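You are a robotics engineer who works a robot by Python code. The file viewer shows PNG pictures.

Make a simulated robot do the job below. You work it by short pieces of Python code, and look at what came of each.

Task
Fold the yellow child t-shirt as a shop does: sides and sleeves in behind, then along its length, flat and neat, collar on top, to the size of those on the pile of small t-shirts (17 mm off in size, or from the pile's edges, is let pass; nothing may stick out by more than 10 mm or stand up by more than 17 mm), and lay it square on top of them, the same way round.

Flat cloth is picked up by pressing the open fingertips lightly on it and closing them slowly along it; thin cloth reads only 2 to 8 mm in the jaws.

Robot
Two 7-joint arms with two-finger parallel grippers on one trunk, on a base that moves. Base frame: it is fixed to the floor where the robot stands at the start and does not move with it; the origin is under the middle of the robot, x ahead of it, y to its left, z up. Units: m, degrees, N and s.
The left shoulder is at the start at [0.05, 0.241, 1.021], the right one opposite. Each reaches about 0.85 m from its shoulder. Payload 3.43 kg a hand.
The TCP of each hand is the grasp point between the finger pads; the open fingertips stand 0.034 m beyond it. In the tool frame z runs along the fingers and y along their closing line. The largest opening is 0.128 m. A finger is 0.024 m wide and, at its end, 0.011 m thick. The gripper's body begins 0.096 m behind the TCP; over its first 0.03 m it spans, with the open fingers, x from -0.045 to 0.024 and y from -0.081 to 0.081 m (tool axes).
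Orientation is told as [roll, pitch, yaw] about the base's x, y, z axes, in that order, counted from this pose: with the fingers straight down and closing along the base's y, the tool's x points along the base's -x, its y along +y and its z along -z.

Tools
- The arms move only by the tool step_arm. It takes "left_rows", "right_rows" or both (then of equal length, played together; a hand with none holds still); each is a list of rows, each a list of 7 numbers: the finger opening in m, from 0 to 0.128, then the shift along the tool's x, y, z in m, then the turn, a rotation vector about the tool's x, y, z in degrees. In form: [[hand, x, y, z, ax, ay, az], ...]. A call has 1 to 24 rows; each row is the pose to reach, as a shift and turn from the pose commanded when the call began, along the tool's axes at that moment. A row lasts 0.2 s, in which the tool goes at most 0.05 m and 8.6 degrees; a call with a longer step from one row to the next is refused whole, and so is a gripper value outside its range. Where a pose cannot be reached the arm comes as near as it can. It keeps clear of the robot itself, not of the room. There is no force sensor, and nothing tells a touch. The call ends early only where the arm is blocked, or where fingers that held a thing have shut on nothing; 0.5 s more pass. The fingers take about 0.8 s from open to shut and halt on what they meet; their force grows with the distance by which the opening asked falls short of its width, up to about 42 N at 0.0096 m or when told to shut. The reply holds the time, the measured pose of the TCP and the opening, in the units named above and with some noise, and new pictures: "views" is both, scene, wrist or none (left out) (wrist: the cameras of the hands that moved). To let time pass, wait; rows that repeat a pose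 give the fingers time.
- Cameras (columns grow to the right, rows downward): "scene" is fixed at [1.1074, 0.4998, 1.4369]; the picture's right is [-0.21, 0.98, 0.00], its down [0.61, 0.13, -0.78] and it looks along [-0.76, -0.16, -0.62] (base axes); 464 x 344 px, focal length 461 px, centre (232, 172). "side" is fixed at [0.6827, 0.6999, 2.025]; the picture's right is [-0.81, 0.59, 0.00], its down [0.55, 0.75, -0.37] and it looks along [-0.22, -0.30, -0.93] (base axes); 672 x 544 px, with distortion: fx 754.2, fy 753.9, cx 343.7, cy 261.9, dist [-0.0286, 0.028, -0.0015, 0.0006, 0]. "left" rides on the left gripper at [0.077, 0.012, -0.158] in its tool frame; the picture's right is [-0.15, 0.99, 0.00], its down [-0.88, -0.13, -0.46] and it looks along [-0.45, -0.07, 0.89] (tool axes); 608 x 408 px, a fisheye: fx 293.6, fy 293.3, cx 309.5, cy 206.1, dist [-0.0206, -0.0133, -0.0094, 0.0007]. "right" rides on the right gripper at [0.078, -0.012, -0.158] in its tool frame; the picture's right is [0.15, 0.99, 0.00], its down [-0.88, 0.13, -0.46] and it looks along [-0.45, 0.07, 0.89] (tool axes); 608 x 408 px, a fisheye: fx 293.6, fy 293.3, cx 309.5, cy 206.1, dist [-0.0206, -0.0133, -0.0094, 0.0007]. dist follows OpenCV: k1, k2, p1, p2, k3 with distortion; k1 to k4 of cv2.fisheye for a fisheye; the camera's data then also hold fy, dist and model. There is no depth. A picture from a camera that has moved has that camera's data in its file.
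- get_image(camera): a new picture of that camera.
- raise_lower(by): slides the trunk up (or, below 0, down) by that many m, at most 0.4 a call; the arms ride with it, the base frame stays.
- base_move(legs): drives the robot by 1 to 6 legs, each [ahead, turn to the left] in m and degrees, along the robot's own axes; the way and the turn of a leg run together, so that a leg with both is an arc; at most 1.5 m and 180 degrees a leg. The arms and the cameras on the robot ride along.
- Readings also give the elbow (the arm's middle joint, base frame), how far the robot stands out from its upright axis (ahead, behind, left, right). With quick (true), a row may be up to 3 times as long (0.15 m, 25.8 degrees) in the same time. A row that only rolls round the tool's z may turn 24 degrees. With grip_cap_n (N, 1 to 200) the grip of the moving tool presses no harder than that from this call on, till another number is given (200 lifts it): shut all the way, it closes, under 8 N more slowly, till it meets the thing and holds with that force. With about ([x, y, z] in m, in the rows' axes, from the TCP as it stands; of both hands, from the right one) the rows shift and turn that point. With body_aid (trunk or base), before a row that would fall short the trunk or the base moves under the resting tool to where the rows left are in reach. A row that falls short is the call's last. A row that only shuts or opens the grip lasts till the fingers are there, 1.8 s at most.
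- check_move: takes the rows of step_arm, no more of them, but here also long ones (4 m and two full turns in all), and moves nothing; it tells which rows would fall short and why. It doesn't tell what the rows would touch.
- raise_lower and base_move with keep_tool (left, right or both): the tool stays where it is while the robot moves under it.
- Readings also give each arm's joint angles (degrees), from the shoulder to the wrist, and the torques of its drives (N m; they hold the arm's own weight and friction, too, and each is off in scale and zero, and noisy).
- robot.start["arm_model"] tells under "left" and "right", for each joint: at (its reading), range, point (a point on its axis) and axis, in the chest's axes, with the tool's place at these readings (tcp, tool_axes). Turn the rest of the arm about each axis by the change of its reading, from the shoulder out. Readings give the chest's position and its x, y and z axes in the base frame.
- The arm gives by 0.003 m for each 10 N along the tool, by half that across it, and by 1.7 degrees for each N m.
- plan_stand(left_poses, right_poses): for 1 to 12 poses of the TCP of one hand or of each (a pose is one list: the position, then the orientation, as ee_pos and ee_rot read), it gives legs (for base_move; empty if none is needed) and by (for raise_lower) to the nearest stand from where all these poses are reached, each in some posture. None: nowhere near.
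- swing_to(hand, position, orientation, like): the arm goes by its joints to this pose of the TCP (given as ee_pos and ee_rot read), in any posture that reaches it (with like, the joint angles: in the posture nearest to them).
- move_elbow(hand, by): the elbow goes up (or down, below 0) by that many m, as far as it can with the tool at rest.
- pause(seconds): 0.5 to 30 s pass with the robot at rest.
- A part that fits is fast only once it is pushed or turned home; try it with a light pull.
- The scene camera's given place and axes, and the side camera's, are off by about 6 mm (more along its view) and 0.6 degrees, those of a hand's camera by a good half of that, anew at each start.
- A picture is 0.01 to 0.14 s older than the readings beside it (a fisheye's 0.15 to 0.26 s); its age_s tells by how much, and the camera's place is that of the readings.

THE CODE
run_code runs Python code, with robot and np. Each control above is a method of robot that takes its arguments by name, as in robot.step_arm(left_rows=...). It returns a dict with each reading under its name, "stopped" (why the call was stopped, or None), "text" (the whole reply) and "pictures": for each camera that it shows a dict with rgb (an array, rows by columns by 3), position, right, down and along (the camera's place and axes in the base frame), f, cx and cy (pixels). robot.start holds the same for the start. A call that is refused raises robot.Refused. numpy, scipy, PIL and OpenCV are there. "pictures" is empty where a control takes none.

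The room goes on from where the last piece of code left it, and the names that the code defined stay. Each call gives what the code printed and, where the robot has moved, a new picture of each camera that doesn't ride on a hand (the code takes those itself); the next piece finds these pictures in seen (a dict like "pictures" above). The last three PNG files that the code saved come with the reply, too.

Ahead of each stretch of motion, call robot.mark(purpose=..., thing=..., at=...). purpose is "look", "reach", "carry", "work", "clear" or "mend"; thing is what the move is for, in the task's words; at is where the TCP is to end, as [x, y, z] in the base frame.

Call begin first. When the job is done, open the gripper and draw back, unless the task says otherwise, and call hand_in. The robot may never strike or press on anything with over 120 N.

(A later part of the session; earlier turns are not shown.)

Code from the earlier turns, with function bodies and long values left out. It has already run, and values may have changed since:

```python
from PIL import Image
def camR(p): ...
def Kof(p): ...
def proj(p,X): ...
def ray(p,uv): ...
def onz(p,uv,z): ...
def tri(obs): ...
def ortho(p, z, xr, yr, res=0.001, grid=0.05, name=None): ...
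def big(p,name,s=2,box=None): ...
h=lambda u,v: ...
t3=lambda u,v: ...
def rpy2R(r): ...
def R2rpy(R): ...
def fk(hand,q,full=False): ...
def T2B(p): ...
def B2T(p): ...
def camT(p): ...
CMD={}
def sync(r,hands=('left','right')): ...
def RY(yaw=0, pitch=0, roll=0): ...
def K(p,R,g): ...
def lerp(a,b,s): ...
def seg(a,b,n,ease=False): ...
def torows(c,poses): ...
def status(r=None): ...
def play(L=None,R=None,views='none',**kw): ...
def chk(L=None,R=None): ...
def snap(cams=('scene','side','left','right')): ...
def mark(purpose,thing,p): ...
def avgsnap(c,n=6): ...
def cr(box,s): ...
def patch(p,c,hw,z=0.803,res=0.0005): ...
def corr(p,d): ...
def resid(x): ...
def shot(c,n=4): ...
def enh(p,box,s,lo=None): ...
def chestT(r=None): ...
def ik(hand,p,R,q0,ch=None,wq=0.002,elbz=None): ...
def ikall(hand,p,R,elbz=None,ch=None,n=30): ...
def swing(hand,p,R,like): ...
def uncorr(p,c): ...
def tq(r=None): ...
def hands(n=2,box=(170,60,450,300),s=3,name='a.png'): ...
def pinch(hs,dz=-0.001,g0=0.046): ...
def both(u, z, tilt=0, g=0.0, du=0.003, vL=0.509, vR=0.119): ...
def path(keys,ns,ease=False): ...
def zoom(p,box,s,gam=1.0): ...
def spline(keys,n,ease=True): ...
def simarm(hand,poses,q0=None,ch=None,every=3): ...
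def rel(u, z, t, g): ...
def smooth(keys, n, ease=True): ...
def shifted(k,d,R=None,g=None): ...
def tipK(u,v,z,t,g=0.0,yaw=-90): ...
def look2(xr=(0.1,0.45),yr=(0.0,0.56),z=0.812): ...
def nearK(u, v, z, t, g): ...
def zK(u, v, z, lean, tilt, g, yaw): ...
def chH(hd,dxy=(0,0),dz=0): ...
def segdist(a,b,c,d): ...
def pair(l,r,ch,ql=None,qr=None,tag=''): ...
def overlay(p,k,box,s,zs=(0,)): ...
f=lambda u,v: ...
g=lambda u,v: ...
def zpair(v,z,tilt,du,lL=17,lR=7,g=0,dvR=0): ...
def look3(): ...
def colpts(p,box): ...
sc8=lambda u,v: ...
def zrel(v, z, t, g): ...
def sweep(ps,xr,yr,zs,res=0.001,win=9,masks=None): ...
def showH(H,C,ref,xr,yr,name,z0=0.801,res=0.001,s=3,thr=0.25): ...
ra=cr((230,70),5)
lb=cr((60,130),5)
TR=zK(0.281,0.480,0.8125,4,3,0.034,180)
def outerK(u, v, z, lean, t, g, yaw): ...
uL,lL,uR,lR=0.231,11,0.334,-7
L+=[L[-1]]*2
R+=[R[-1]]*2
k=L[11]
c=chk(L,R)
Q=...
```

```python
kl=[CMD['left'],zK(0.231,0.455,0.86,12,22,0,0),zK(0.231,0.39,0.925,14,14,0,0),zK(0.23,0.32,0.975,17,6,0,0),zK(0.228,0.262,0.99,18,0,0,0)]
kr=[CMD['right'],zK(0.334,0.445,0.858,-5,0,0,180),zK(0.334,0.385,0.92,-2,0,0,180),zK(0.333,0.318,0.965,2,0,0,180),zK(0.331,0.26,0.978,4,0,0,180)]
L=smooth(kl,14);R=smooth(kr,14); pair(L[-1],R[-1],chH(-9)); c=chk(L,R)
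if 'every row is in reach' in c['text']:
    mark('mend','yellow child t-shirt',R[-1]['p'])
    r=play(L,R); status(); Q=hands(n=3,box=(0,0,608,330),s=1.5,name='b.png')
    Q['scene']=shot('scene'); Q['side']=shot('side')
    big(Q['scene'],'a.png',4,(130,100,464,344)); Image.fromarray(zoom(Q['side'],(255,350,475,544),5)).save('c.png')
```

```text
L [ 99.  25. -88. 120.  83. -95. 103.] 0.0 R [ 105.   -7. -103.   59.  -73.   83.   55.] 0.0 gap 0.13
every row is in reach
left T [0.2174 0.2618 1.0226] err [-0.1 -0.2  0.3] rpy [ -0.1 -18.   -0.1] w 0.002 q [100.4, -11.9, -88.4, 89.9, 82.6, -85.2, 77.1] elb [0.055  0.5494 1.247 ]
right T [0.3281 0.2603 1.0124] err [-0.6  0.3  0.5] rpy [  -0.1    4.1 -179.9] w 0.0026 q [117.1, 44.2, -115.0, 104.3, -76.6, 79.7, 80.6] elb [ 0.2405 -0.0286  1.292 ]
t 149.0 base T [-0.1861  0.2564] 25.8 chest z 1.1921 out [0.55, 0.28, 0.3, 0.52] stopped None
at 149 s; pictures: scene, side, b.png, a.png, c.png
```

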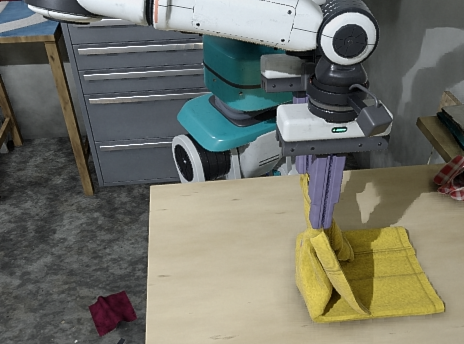

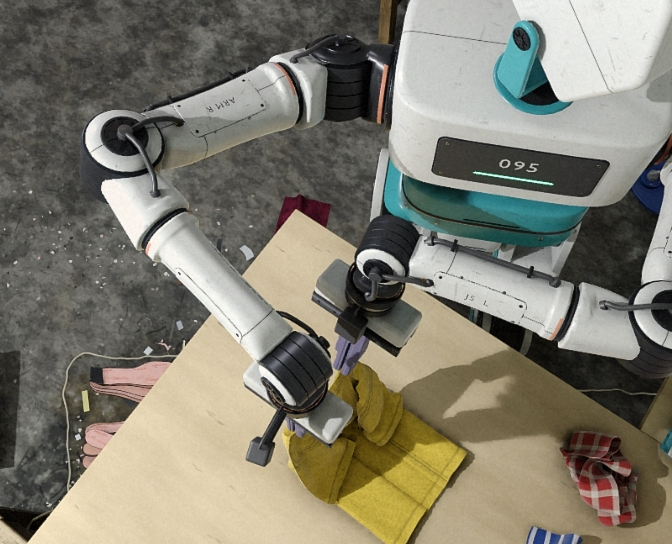

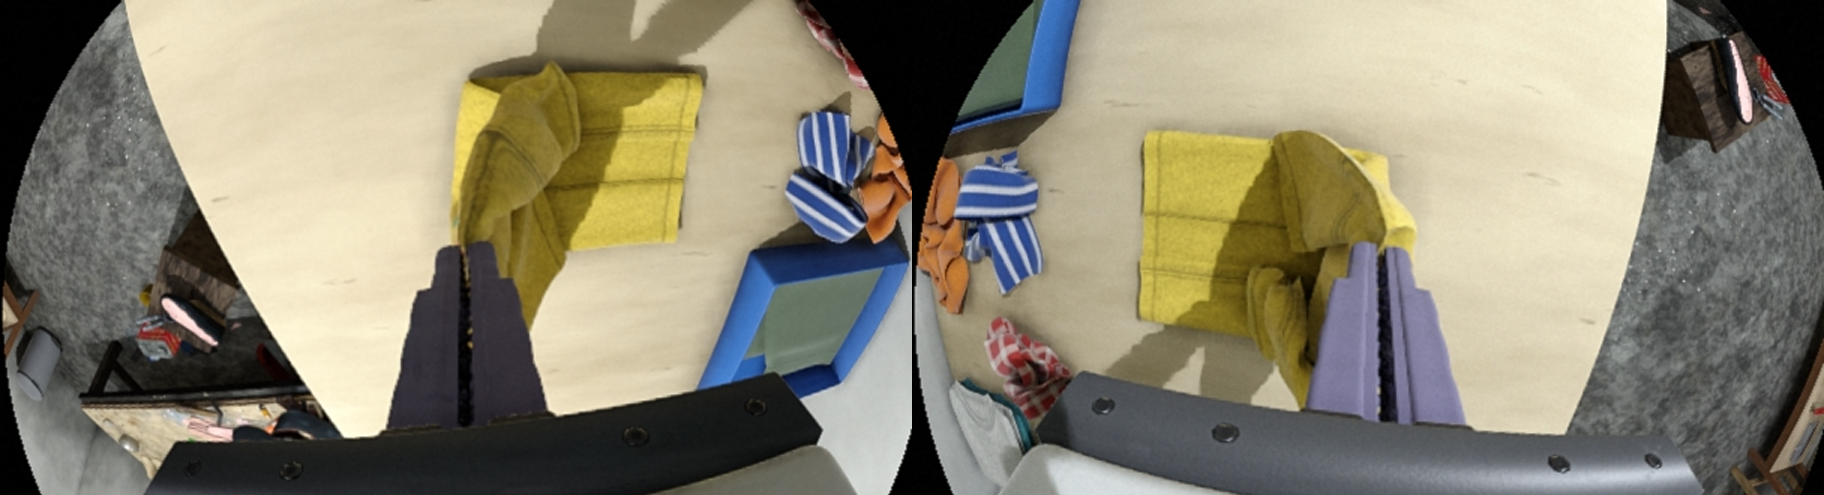

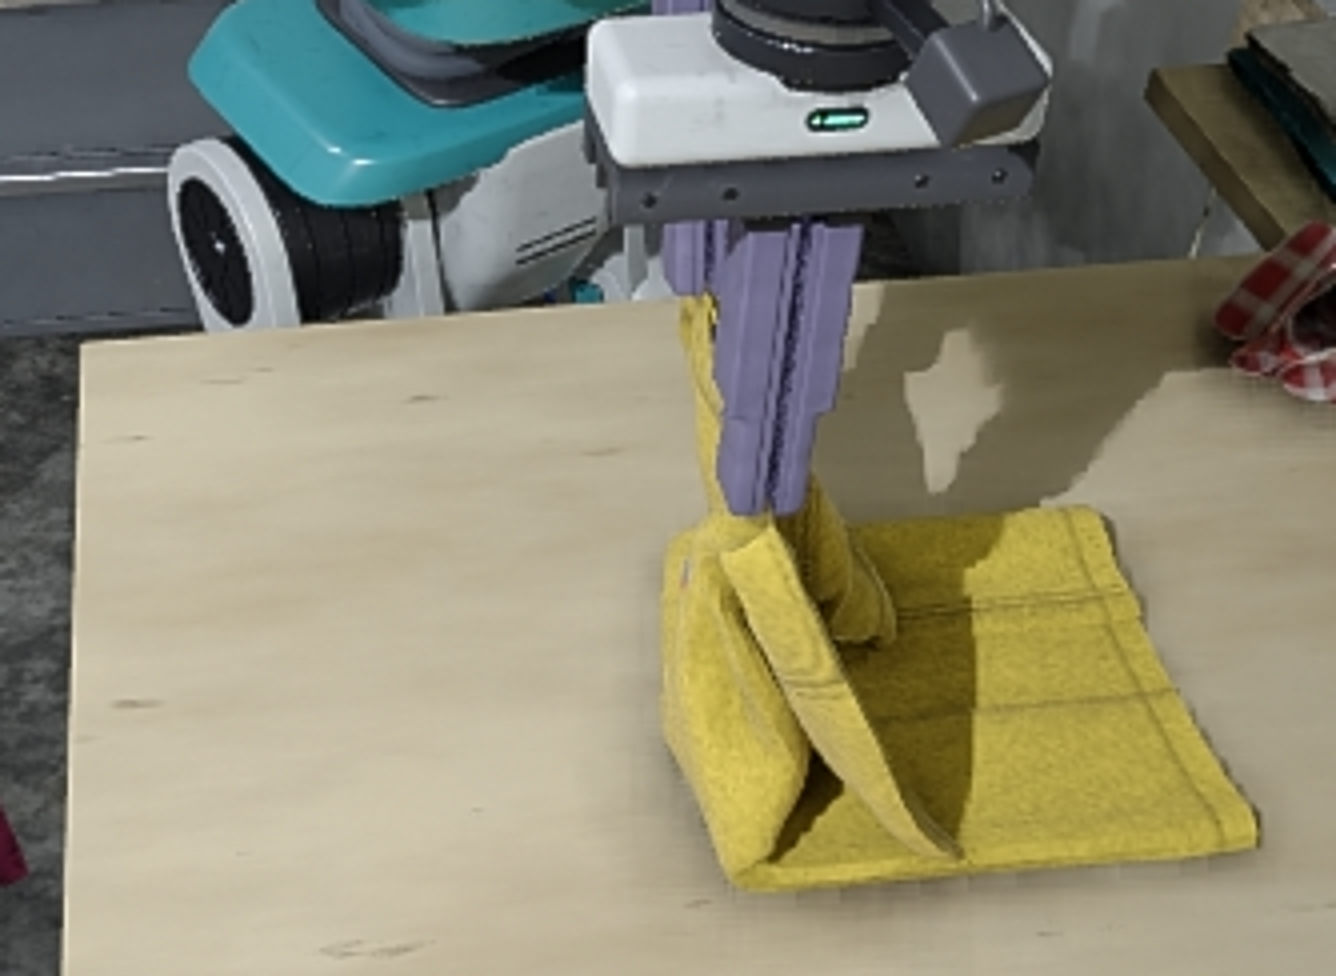

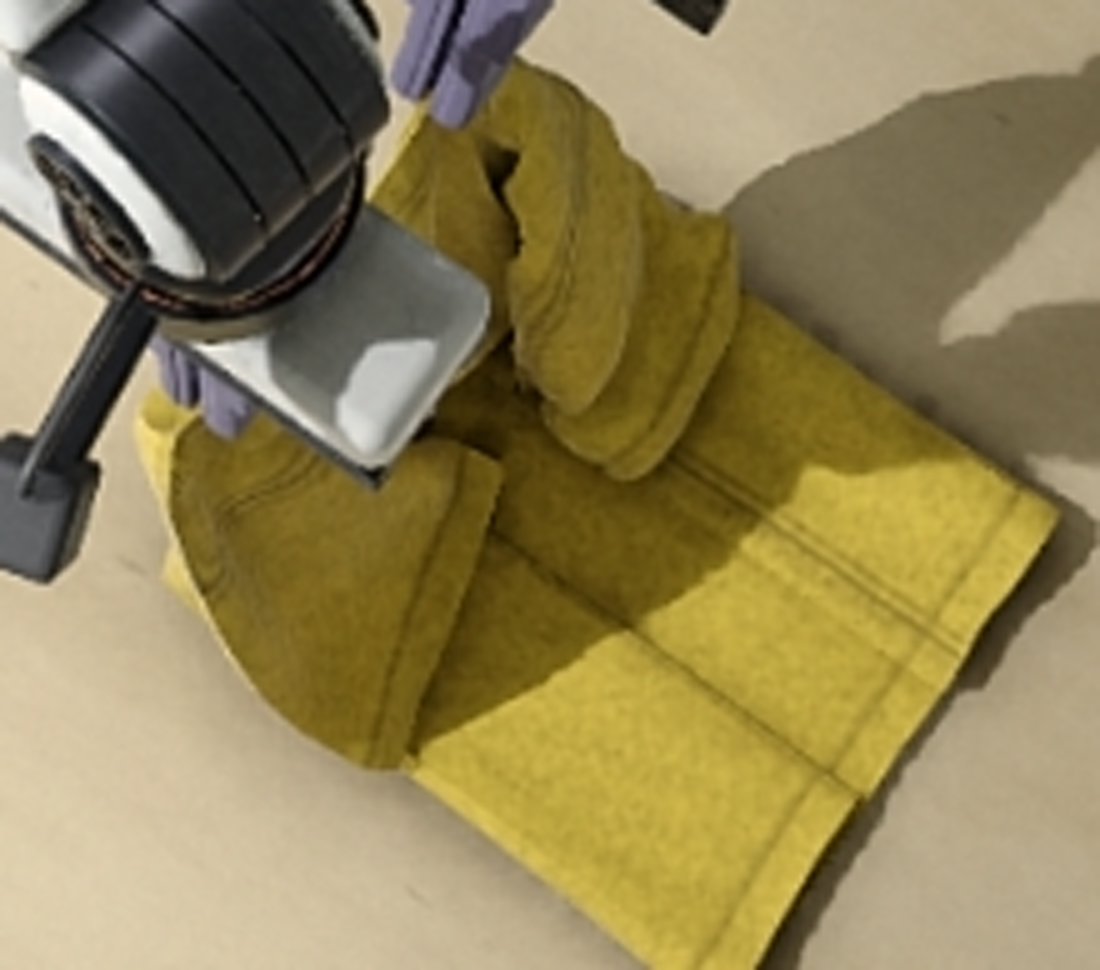

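```python
status()
```

```text
left T [0.2174 0.2618 1.0226] err [-0.1 -0.2  0.3] rpy [ -0.1 -18.   -0.1] w 0.002 q [100.4, -11.9, -88.4, 89.9, 82.6, -85.2, 77.1] elb [0.055  0.5494 1.247 ]
right T [0.3281 0.2603 1.0124] err [-0.6  0.3  0.5] rpy [  -0.1    4.1 -179.9] w 0.0026 q [117.1, 44.2, -115.0, 104.3, -76.6, 79.7, 80.6] elb [ 0.2405 -0.0286  1.292 ]
t 149.0 base T [-0.1861  0.2564] 25.8 chest z 1.1921 out [0.55, 0.28, 0.3, 0.52] stopped None
at 149 s; pictures: none, as the robot has not moved
```

```python
Q=hands(n=3,box=(0,0,608,408),s=1.5,name='b.png')
Q['side']=shot('side'); Q['scene']=shot('scene')
big(Q['scene'],'a.png',5,(230,150,464,344))
big(Q['side'],'c.png',2,(0,0,672,544))
```

```text
at 149 s; pictures: b.png, a.png, c.png
```

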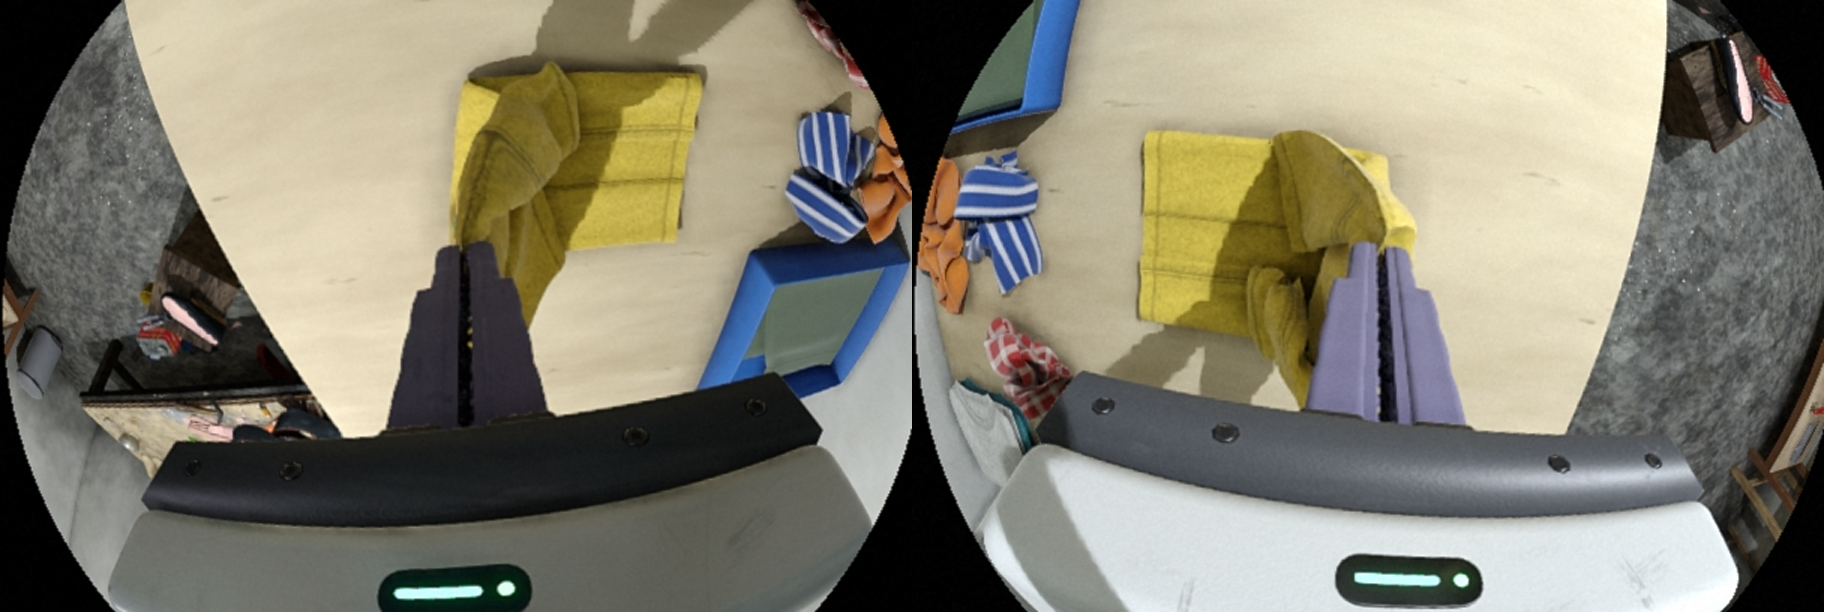

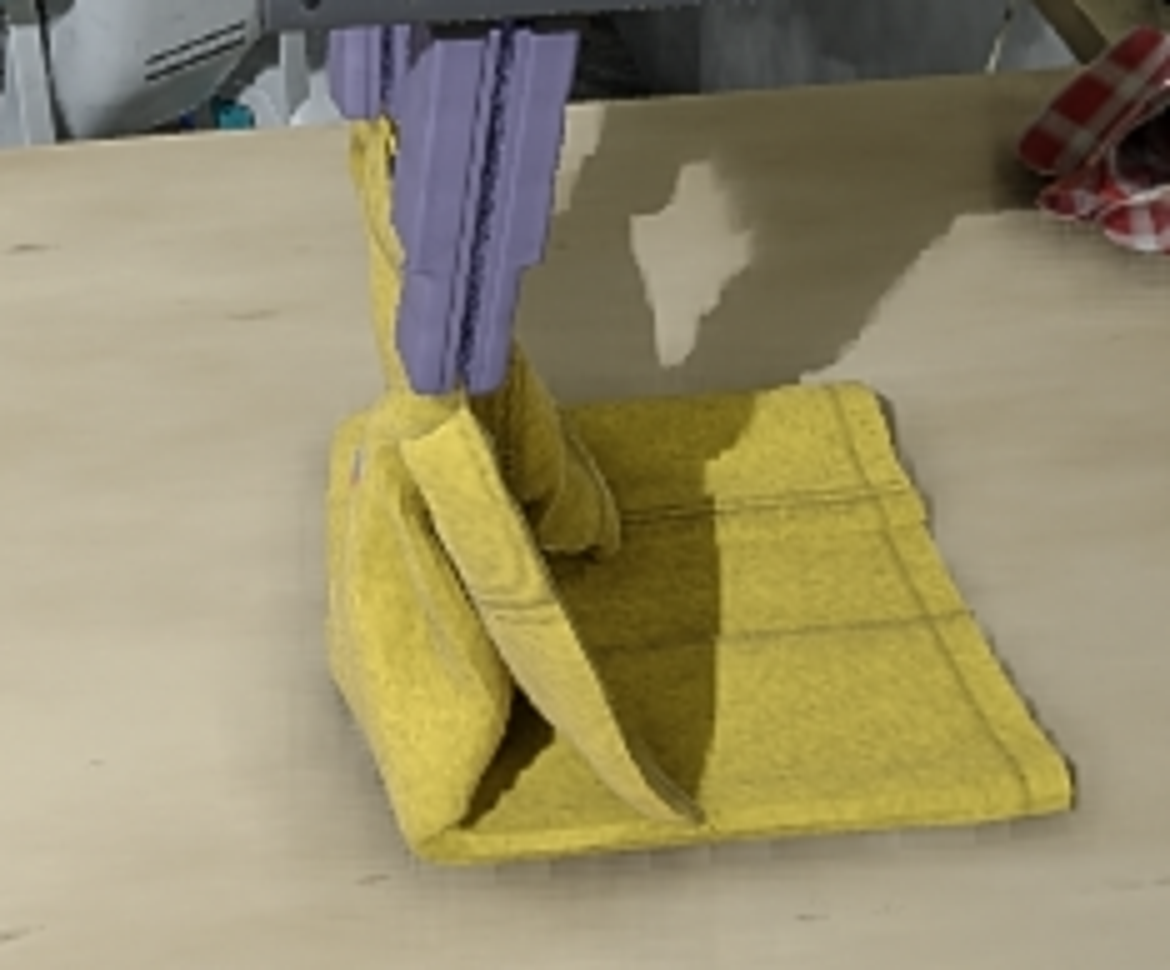

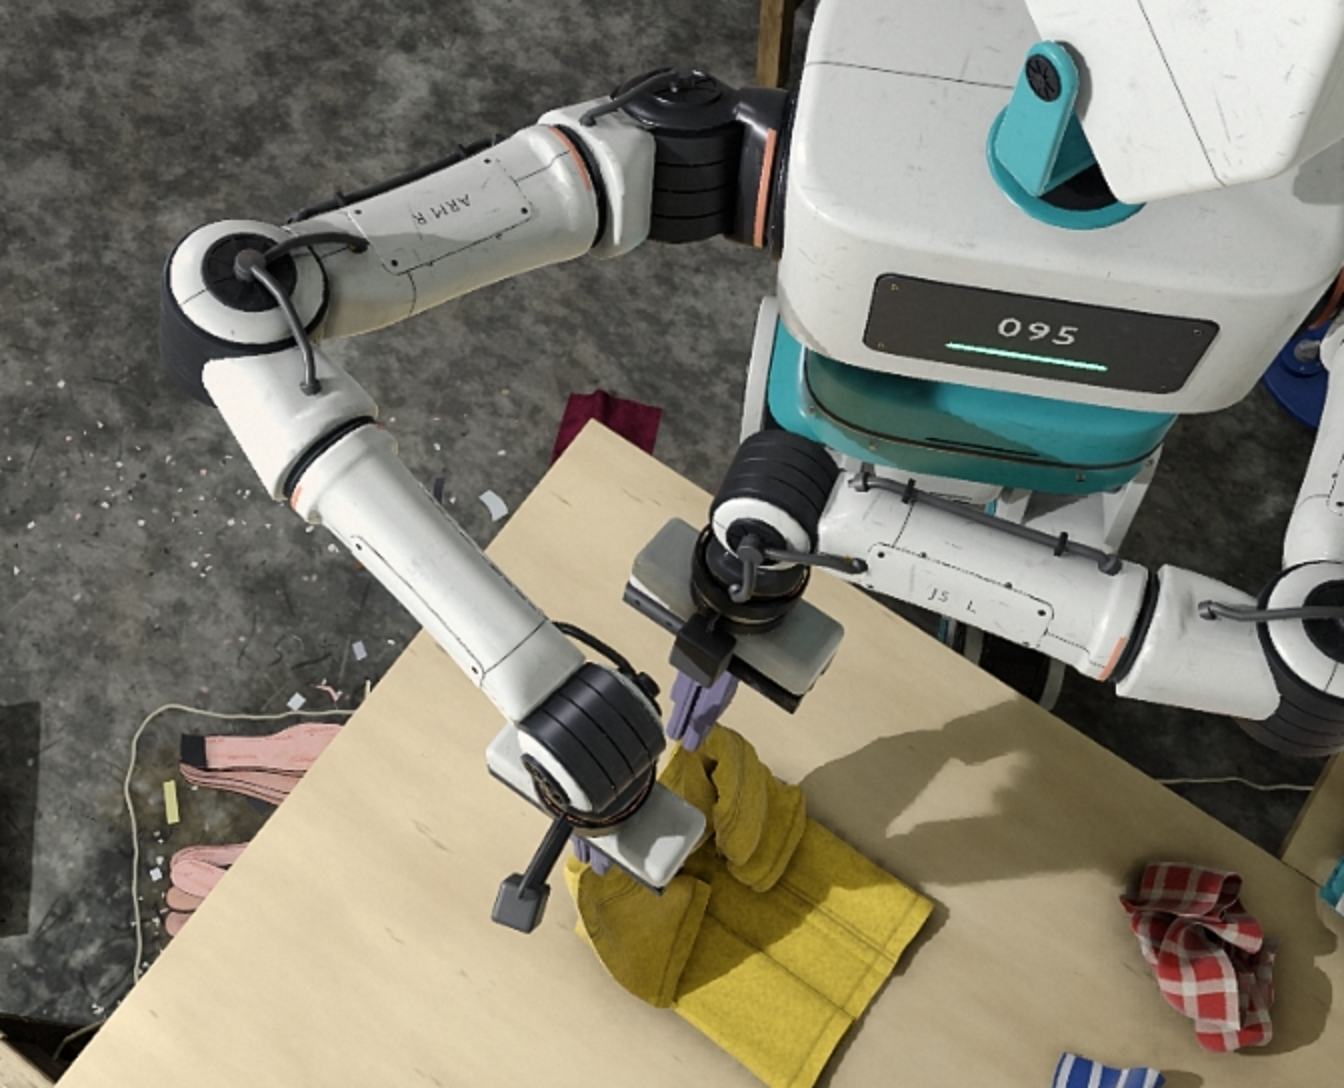

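```python
mark('mend','yellow t-shirt: open the length fold again',[0.228,0.08,0.85])
r=robot.base_move(legs=[[0,-35]],keep_tool='both'); print(r['stopped']); sync(r); status()
for h in CMD:
    k=CMD[h]; print(h,np.round(k['p']+k['R'][:,2]*0.034,4),np.round(R2rpy(k['R']),1),k['g'])
```

```text
None
left T [0.2177 0.2658 1.0223] err [0. 0. 0.] rpy [ -0.4 -17.9   0.3] w 0.002 q [101.7, 26.3, -90.4, 120.7, 84.0, -92.6, 103.2] elb [0.1949 0.5633 1.25  ]
right T [0.3285 0.2649 1.012 ] err [0. 0. 0.] rpy [  -0.1    3.8 -179.6] w 0.0026 q [105.3, -8.3, -103.7, 58.2, -71.8, 82.7, 54.8] elb [0.1254 0.0304 1.267 ]
t 154.8 base T [-0.1874  0.2601] -9.1 chest z 1.1914 out [0.6, 0.28, 0.41, 0.3] stopped None
left [0.2282 0.2656 0.9899] [ -0.4 -17.9   0.3] 0.0
right [0.3307 0.2649 0.9781] [  -0.1    3.8 -179.6] 0.0
at 155 s; pictures: scene, side
```

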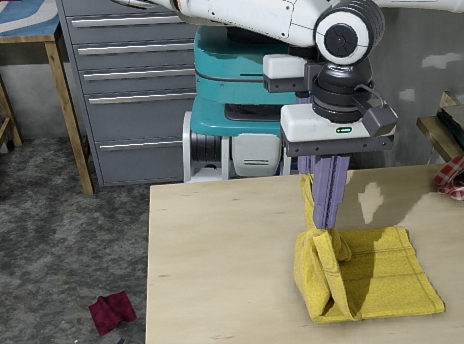

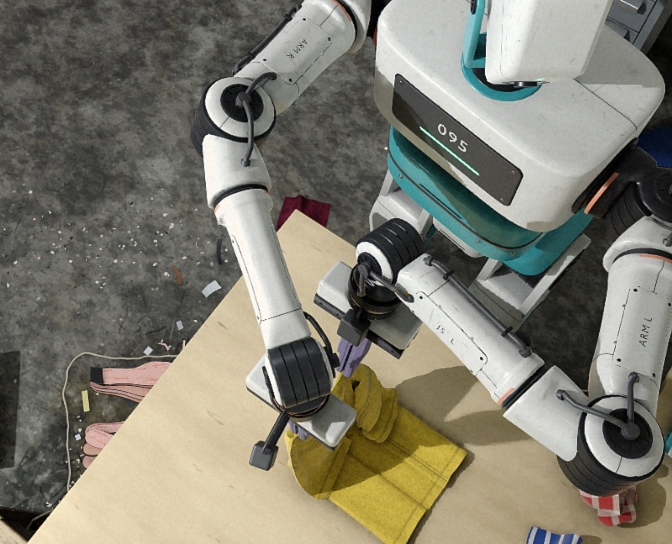

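```python
def cp(v,z,t,dz=0.0): return zK(0.229,v,z+dz,18,t,0,0), zK(0.332,v,z,5,t,0,180)
keys=[cp(0.215,0.95,-8,0.011),cp(0.15,0.895,-16,0.007),cp(0.10,0.848,-22,0.003),cp(0.075,0.826,-24,0.001)]
L,R=path(keys,[3,3,3,3])
c=chk(L,R)
if 'every row is in reach' in c['text']:
    mark('mend','yellow t-shirt: lay the collar half open',keys[-1][0]['p'])
    r=play(L,R); status()
    Q=hands(n=3,box=(0,0,608,408),s=1.5,name='b.png')
    Q['side']=shot('side'); Q['scene']=shot('scene')
    big(Q['scene'],'a.png',4,(140,150,464,344))
    ortho(Q['side'],0.812,(0.1,0.45),(-0.02,0.54),res=0.0005,grid=0.02,name='c.png')
```

```text
left hand would fall short: row 8, 9, 10, 11, 12 (row 8: the arm would meet the robot's body; short by 0.013 m and 1.0 degrees; no clear posture reaches the last pose from here; it does with the tool turned by [-28.0, -6.0, -8.0] degrees about the base axes; with body_aid the robot looks for a place from which the rows are in reach)
at 155 s; pictures: scene, side
```

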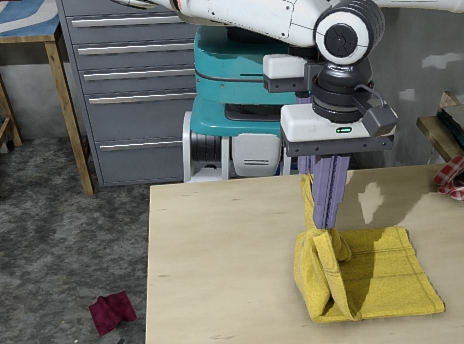

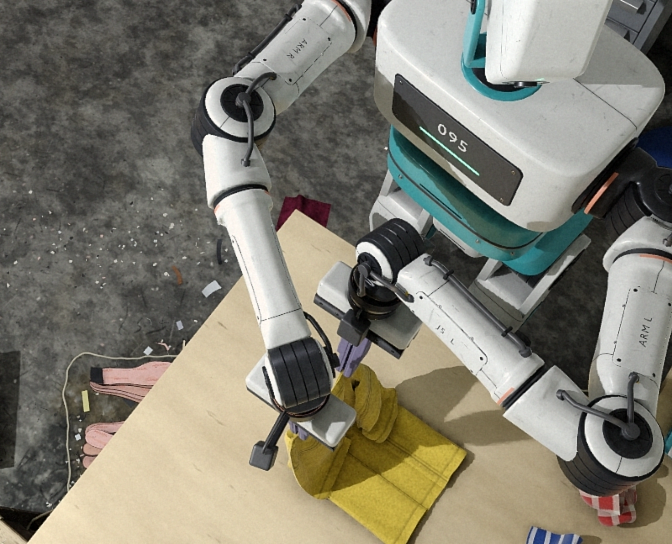

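```python
def cp(v,z,t,dz=0.0,lL=17,lR=4,tR=None): return zK(0.229,v,z+dz,lL,t,0,0), zK(0.332,v,z,lR,t if tR is None else tR,0,180)
for tt,lL in [(-12,17),(-6,17),(0,17),(-12,14),(-6,14)]:
    keys=[cp(0.215,0.95,tt*0.3,0.011,lL),cp(0.15,0.895,tt*0.7,0.007,lL),cp(0.10,0.848,tt,0.003,lL),cp(0.075,0.826,tt,0.001,lL),cp(0.05,0.826,tt,0.001,lL)]
    L,R=path(keys,[3,3,3,3,2]); print(tt,lL)
    c=chk(L,R)
```

```text
-12 17
left hand would fall short: row 10, 11, 12, 13, 14 (row 10: the arm would meet the robot's body; short by 0.004 m and 0.0 degrees; no clear posture reaches the last pose from here; it does with the tool turned by [-14.0, -4.0, -4.0] degrees about the base axes; with body_aid the robot looks for a place from which the rows are in reach)
-6 17
left hand would fall short: row 13, 14 (row 13: the arm would meet the robot's body; short by 0.006 m and 0.0 degrees; no clear posture reaches the last pose from here; it does with the tool turned by [-14.0, -4.0, -4.0] degrees about the base axes; with body_aid the robot looks for a place from which the rows are in reach)
0 17
every row is in reach
-12 14
left hand would fall short: row 11, 12, 13, 14 (row 11: the arm would meet the robot's body; short by 0.015 m and 0.0 degrees; no clear posture reaches the last pose from here; it does with the tool turned by [-14.0, -4.0, -4.0] degrees about the base axes; with body_aid the robot looks for a place from which the rows are in reach)
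-6 14
left hand would fall short: row 13, 14 (row 13: the arm would meet the robot's body; short by 0.005 m and 0.0 degrees; no clear posture reaches the last pose from here; it does with the tool turned by [-14.0, -4.0, -4.0] degrees about the base axes; with body_aid the robot looks for a place from which the rows are in reach)
at 155 s; pictures: scene, side
```

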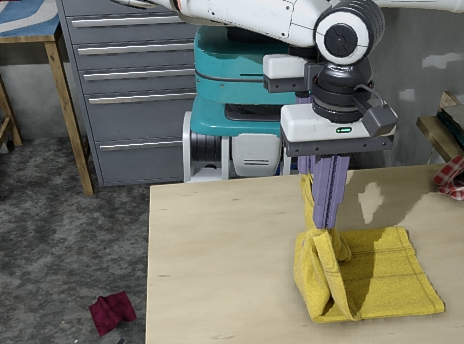

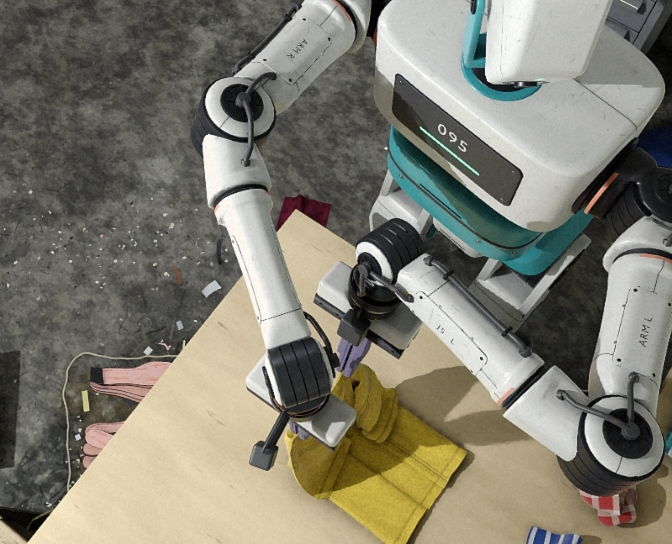

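```python
keys=[cp(0.215,0.95,0,0.011,17,4,-3),cp(0.15,0.895,0,0.007,17,4,-7),cp(0.10,0.848,0,0.003,17,4,-10),cp(0.075,0.826,0,0.001,17,4,-10)]
L,R=path(keys,[2,3,2,2])
c=chk(L,R)
if 'every row is in reach' in c['text']:
    mark('mend','yellow t-shirt: lay the collar half open',keys[-1][0]['p'])
    r=play(L,R); status()
    Q=hands(n=3,box=(0,0,608,408),s=1.5,name='b.png')
    Q['side']=shot('side'); Q['scene']=shot('scene')
    big(Q['scene'],'a.png',4,(140,150,464,344))
    ortho(Q['side'],0.812,(0.1,0.45),(-0.02,0.54),res=0.0005,grid=0.02,name='c.png')
```

```text
every row is in reach
left T [0.2191 0.075  0.8595] err [ 0.1  0.  -0. ] rpy [ -0.  -16.9  -0.2] w 0.002 q [82.8, -10.8, -102.7, 78.8, 68.3, -80.9, 102.9] elb [0.181  0.3663 1.1521]
right T [0.3297 0.0692 0.8595] err [0.  0.  0.1] rpy [ -9.9   4.  179.2] w 0.0026 q [90.2, 25.8, -109.7, 77.9, -80.4, 61.3, 40.8] elb [ 0.0891 -0.1484  1.188 ]
t 157.1 base T [-0.1874  0.2601] -9.1 chest z 1.1936 out [0.63, 0.28, 0.3, 0.43] stopped None
at 157 s; pictures: scene, side, b.png, a.png, c.png
```

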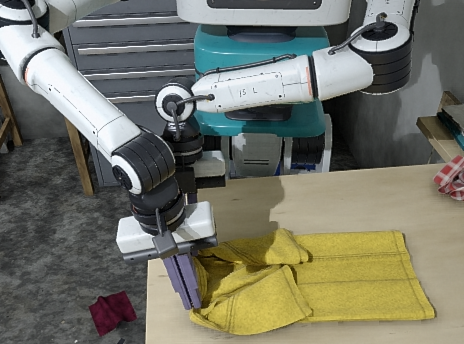

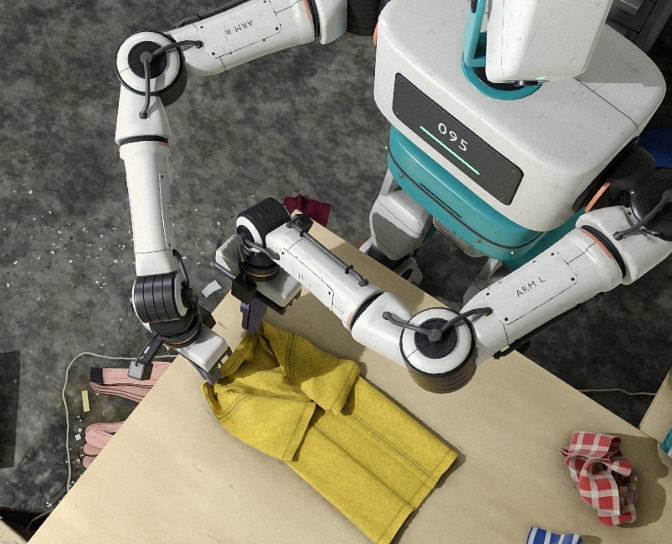

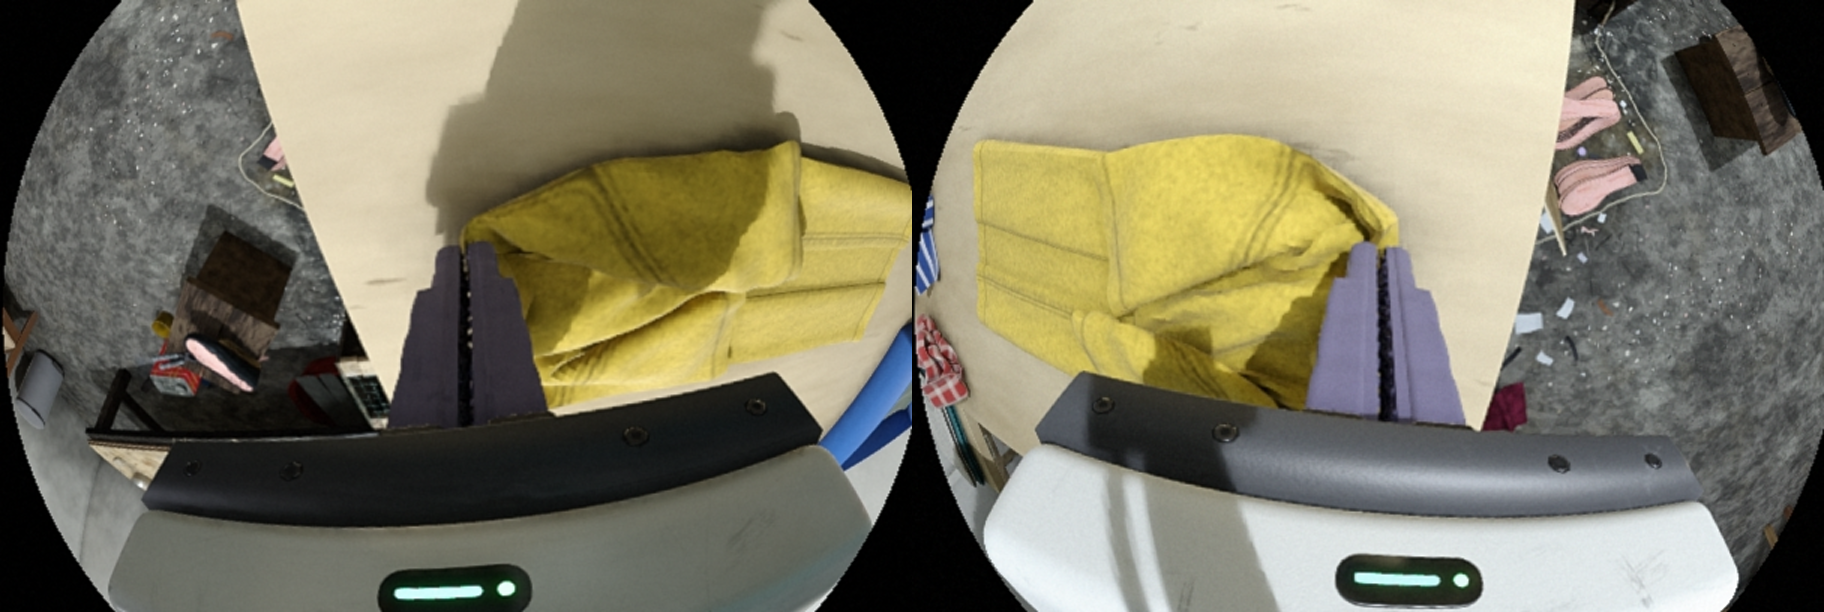

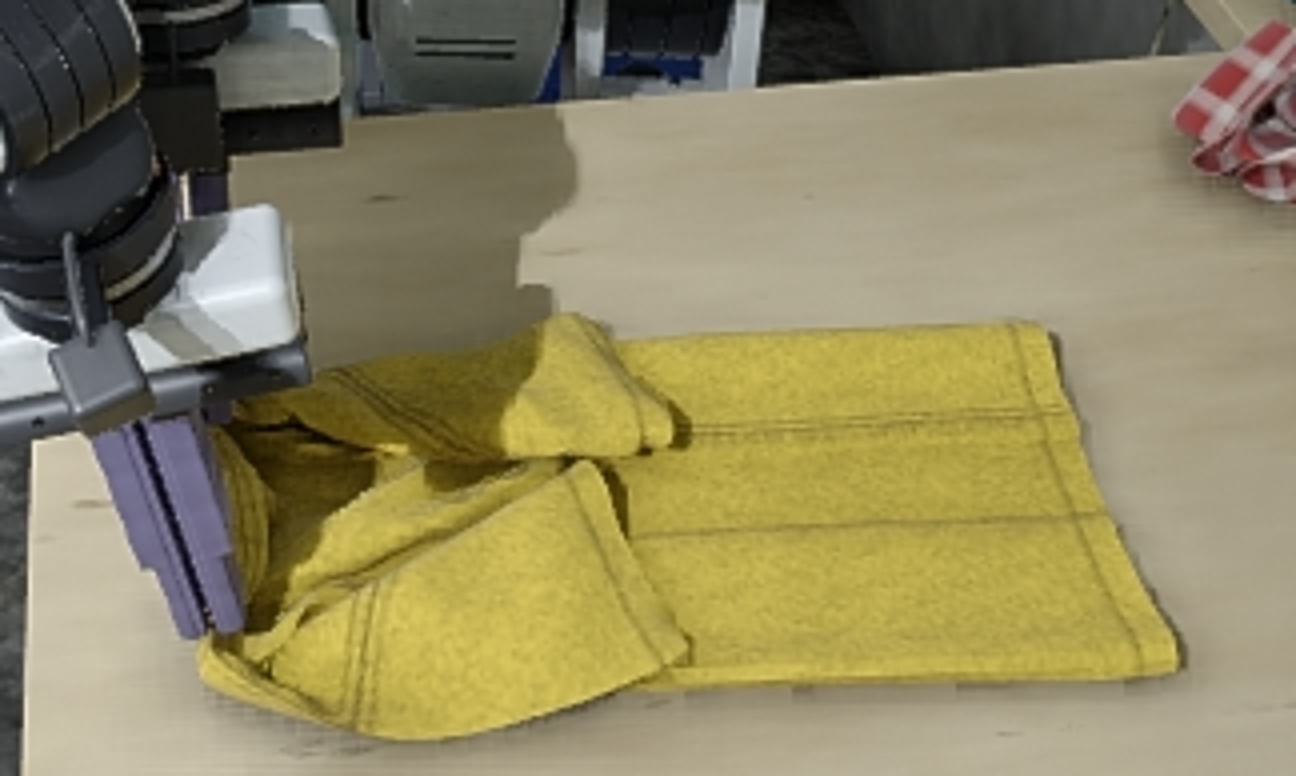

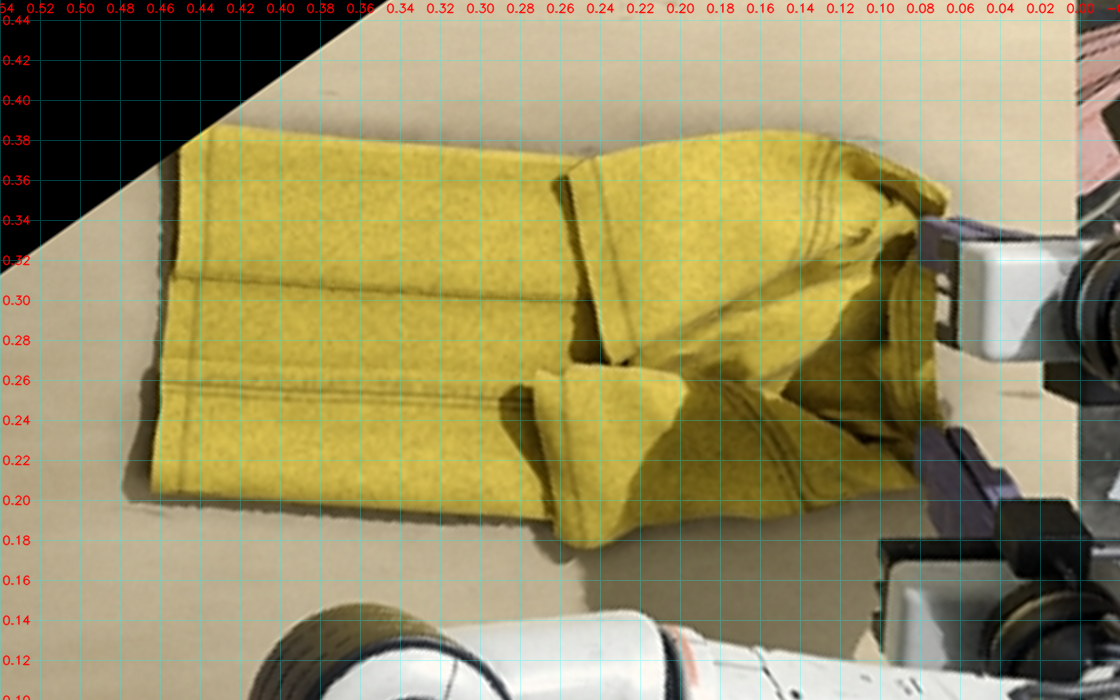

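```python
def cpg(v,z,g,tL=0,tR=-10): return zK(0.229,v,z+0.002,17,tL,g,0), zK(0.332,v,z,4,tR,g,180)
keys=[cpg(0.066,0.816,0),cpg(0.074,0.815,0.022,2,-4),cpg(0.076,0.815,0.026,3,0),cpg(0.04,0.813,0.026,8,2),cpg(0.022,0.816,0.026,12,4),cpg(0.03,0.86,0.03,10,4),(zK(0.20,0.09,0.95,17,0,0.04,0),zK(0.35,0.05,0.95,4,0,0.04,180))]
L,R=path(keys,[1,2,1,3,2,2,3])
c=chk(L,R)
if 'every row is in reach' in c['text']:
    mark('clear','yellow t-shirt collar',keys[-1][0]['p'])
    r=play(L,R); status()
    Q=hands(n=3,box=(0,0,608,408),s=1.5,name='b.png')
    Q['side']=shot('side'); Q['scene']=shot('scene')
    big(Q['scene'],'a.png',4,(140,150,464,344))
    ortho(Q['side'],0.812,(0.1,0.45),(-0.02,0.54),res=0.0005,grid=0.02,name='c.png')
```

```text
every row is in reach
left T [0.1903 0.0901 0.9827] err [0.3 0.1 0.2] rpy [ -0.1 -16.9   0.2] w 0.0399 q [95.9, -7.5, -92.1, 90.6, 79.6, -92.0, 107.1] elb [0.1887 0.3827 1.222 ]
right T [0.3473 0.0495 0.9841] err [-0.3 -0.5  0.2] rpy [ -0.1   3.9 179.8] w 0.0399 q [104.8, 21.8, -109.1, 74.7, -75.5, 78.1, 40.9] elb [ 0.0917 -0.1282  1.261 ]
t 160.6 base T [-0.1874  0.2601] -9.1 chest z 1.1913 out [0.65, 0.28, 0.3, 0.41] stopped None
at 161 s; pictures: scene, side, b.png, a.png, c.png
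```

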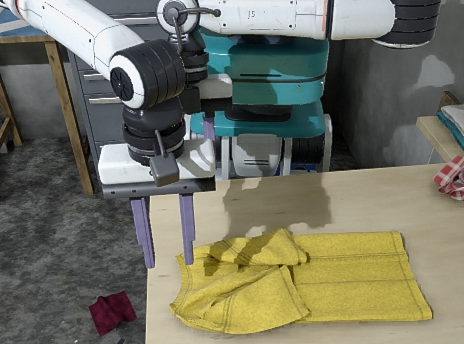

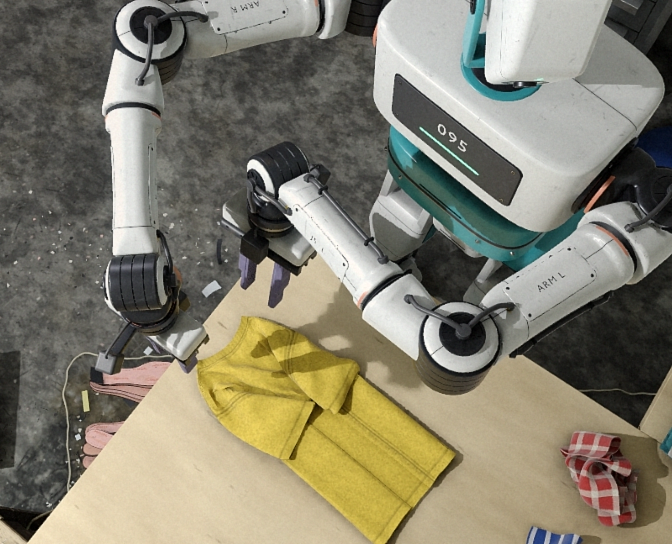

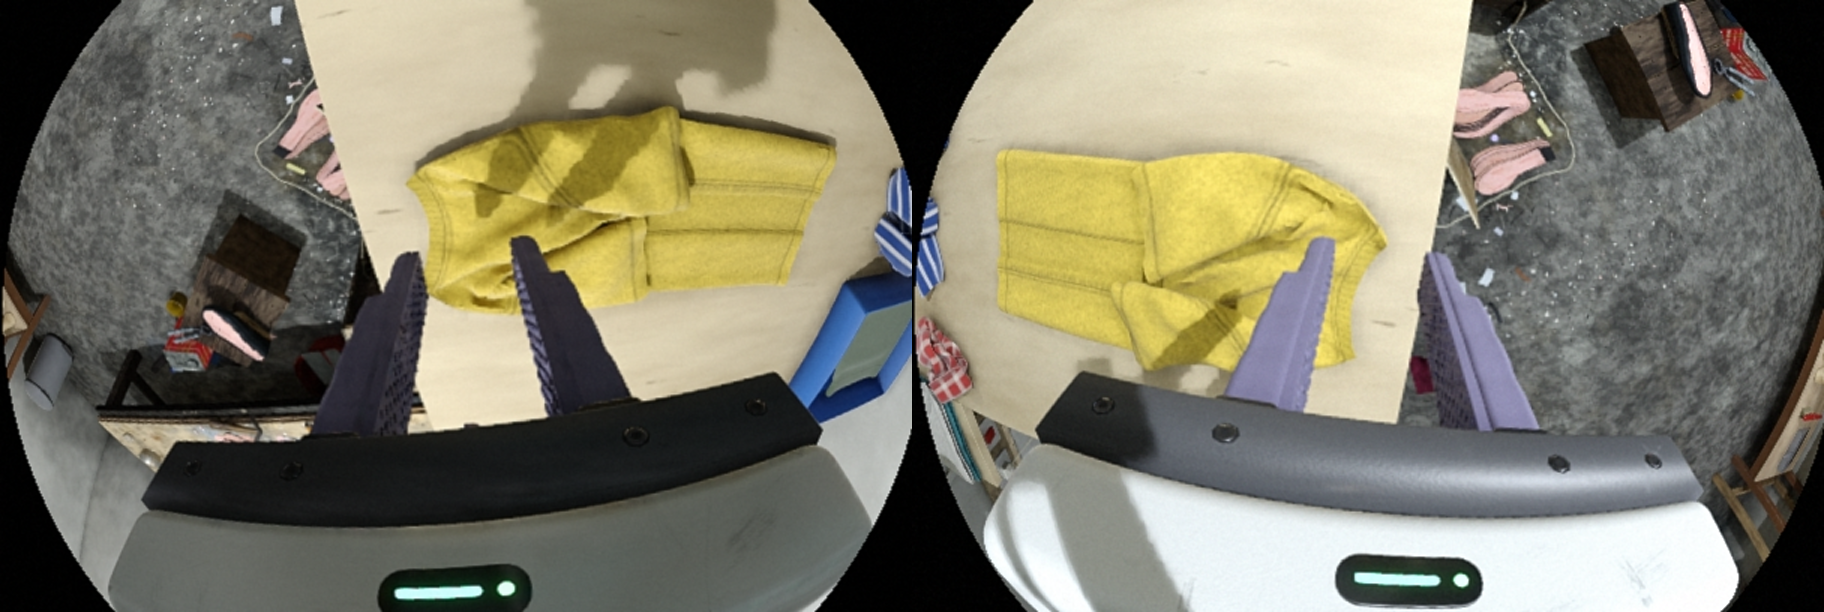

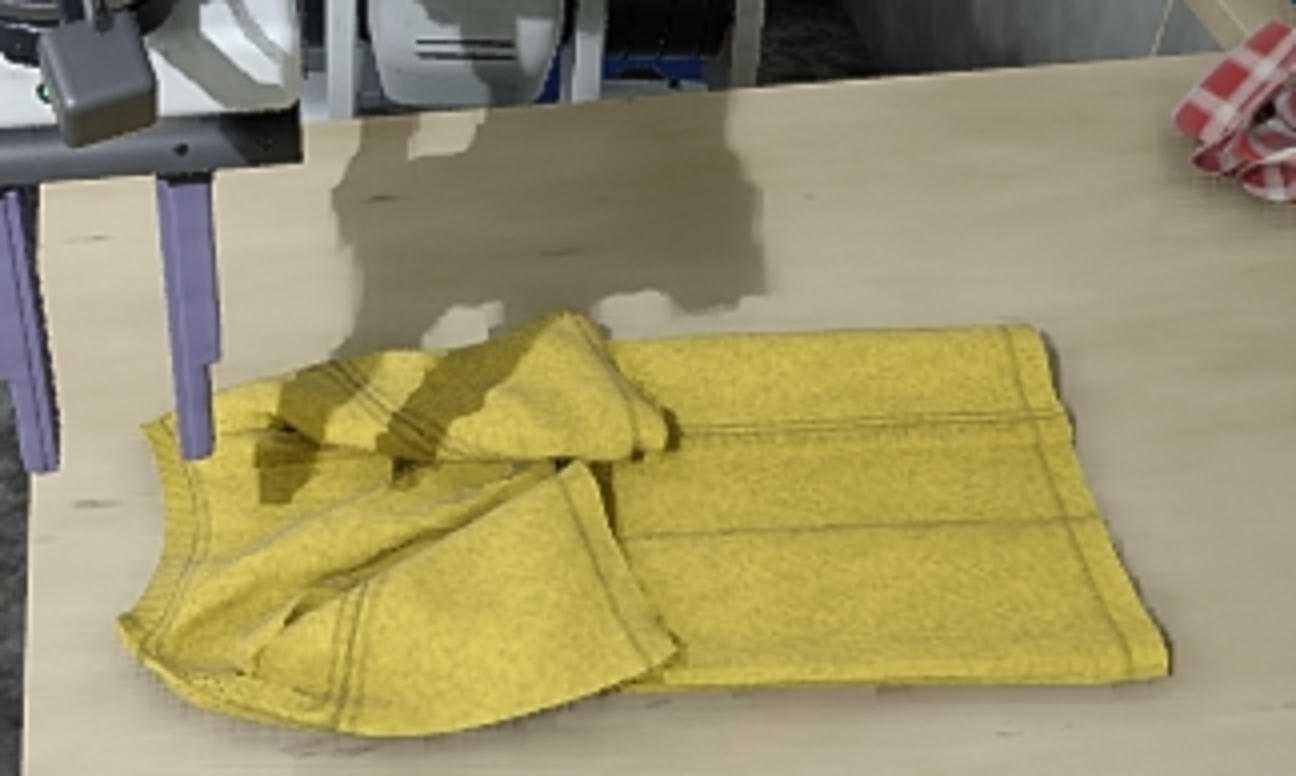

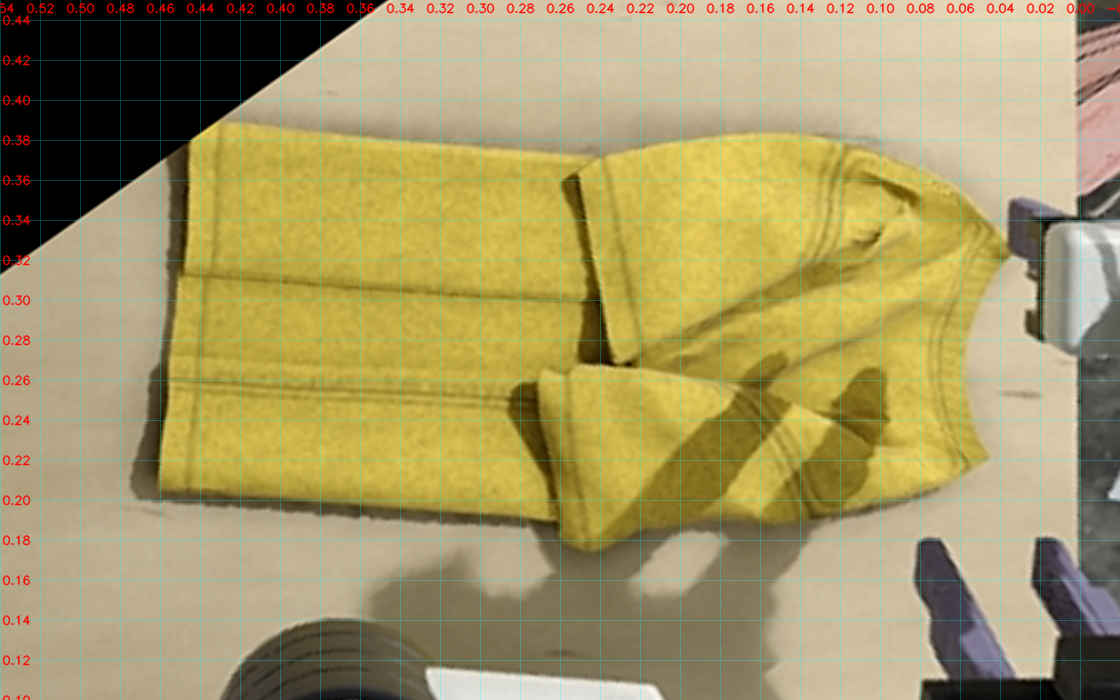

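```python
Q={c:shot(c,8) for c in ['left','right','side','scene']}
xr=(0.15,0.41); yr=(0.02,0.32)
H,C=sweep([Q['left'],Q['right'],Q['side'],Q['scene']],xr,yr,np.arange(0.798,0.86,0.001),win=12)
showH(H,C,Q['side'],xr,yr,'a.png')
Image.fromarray(np.vstack([zoom(Q['left'],(255,55,480,220),6,1.0),zoom(Q['right'],(120,90,345,255),6,1.0)])).save('b.png')
```

```text
at 161 s; pictures: a.png, b.png
```

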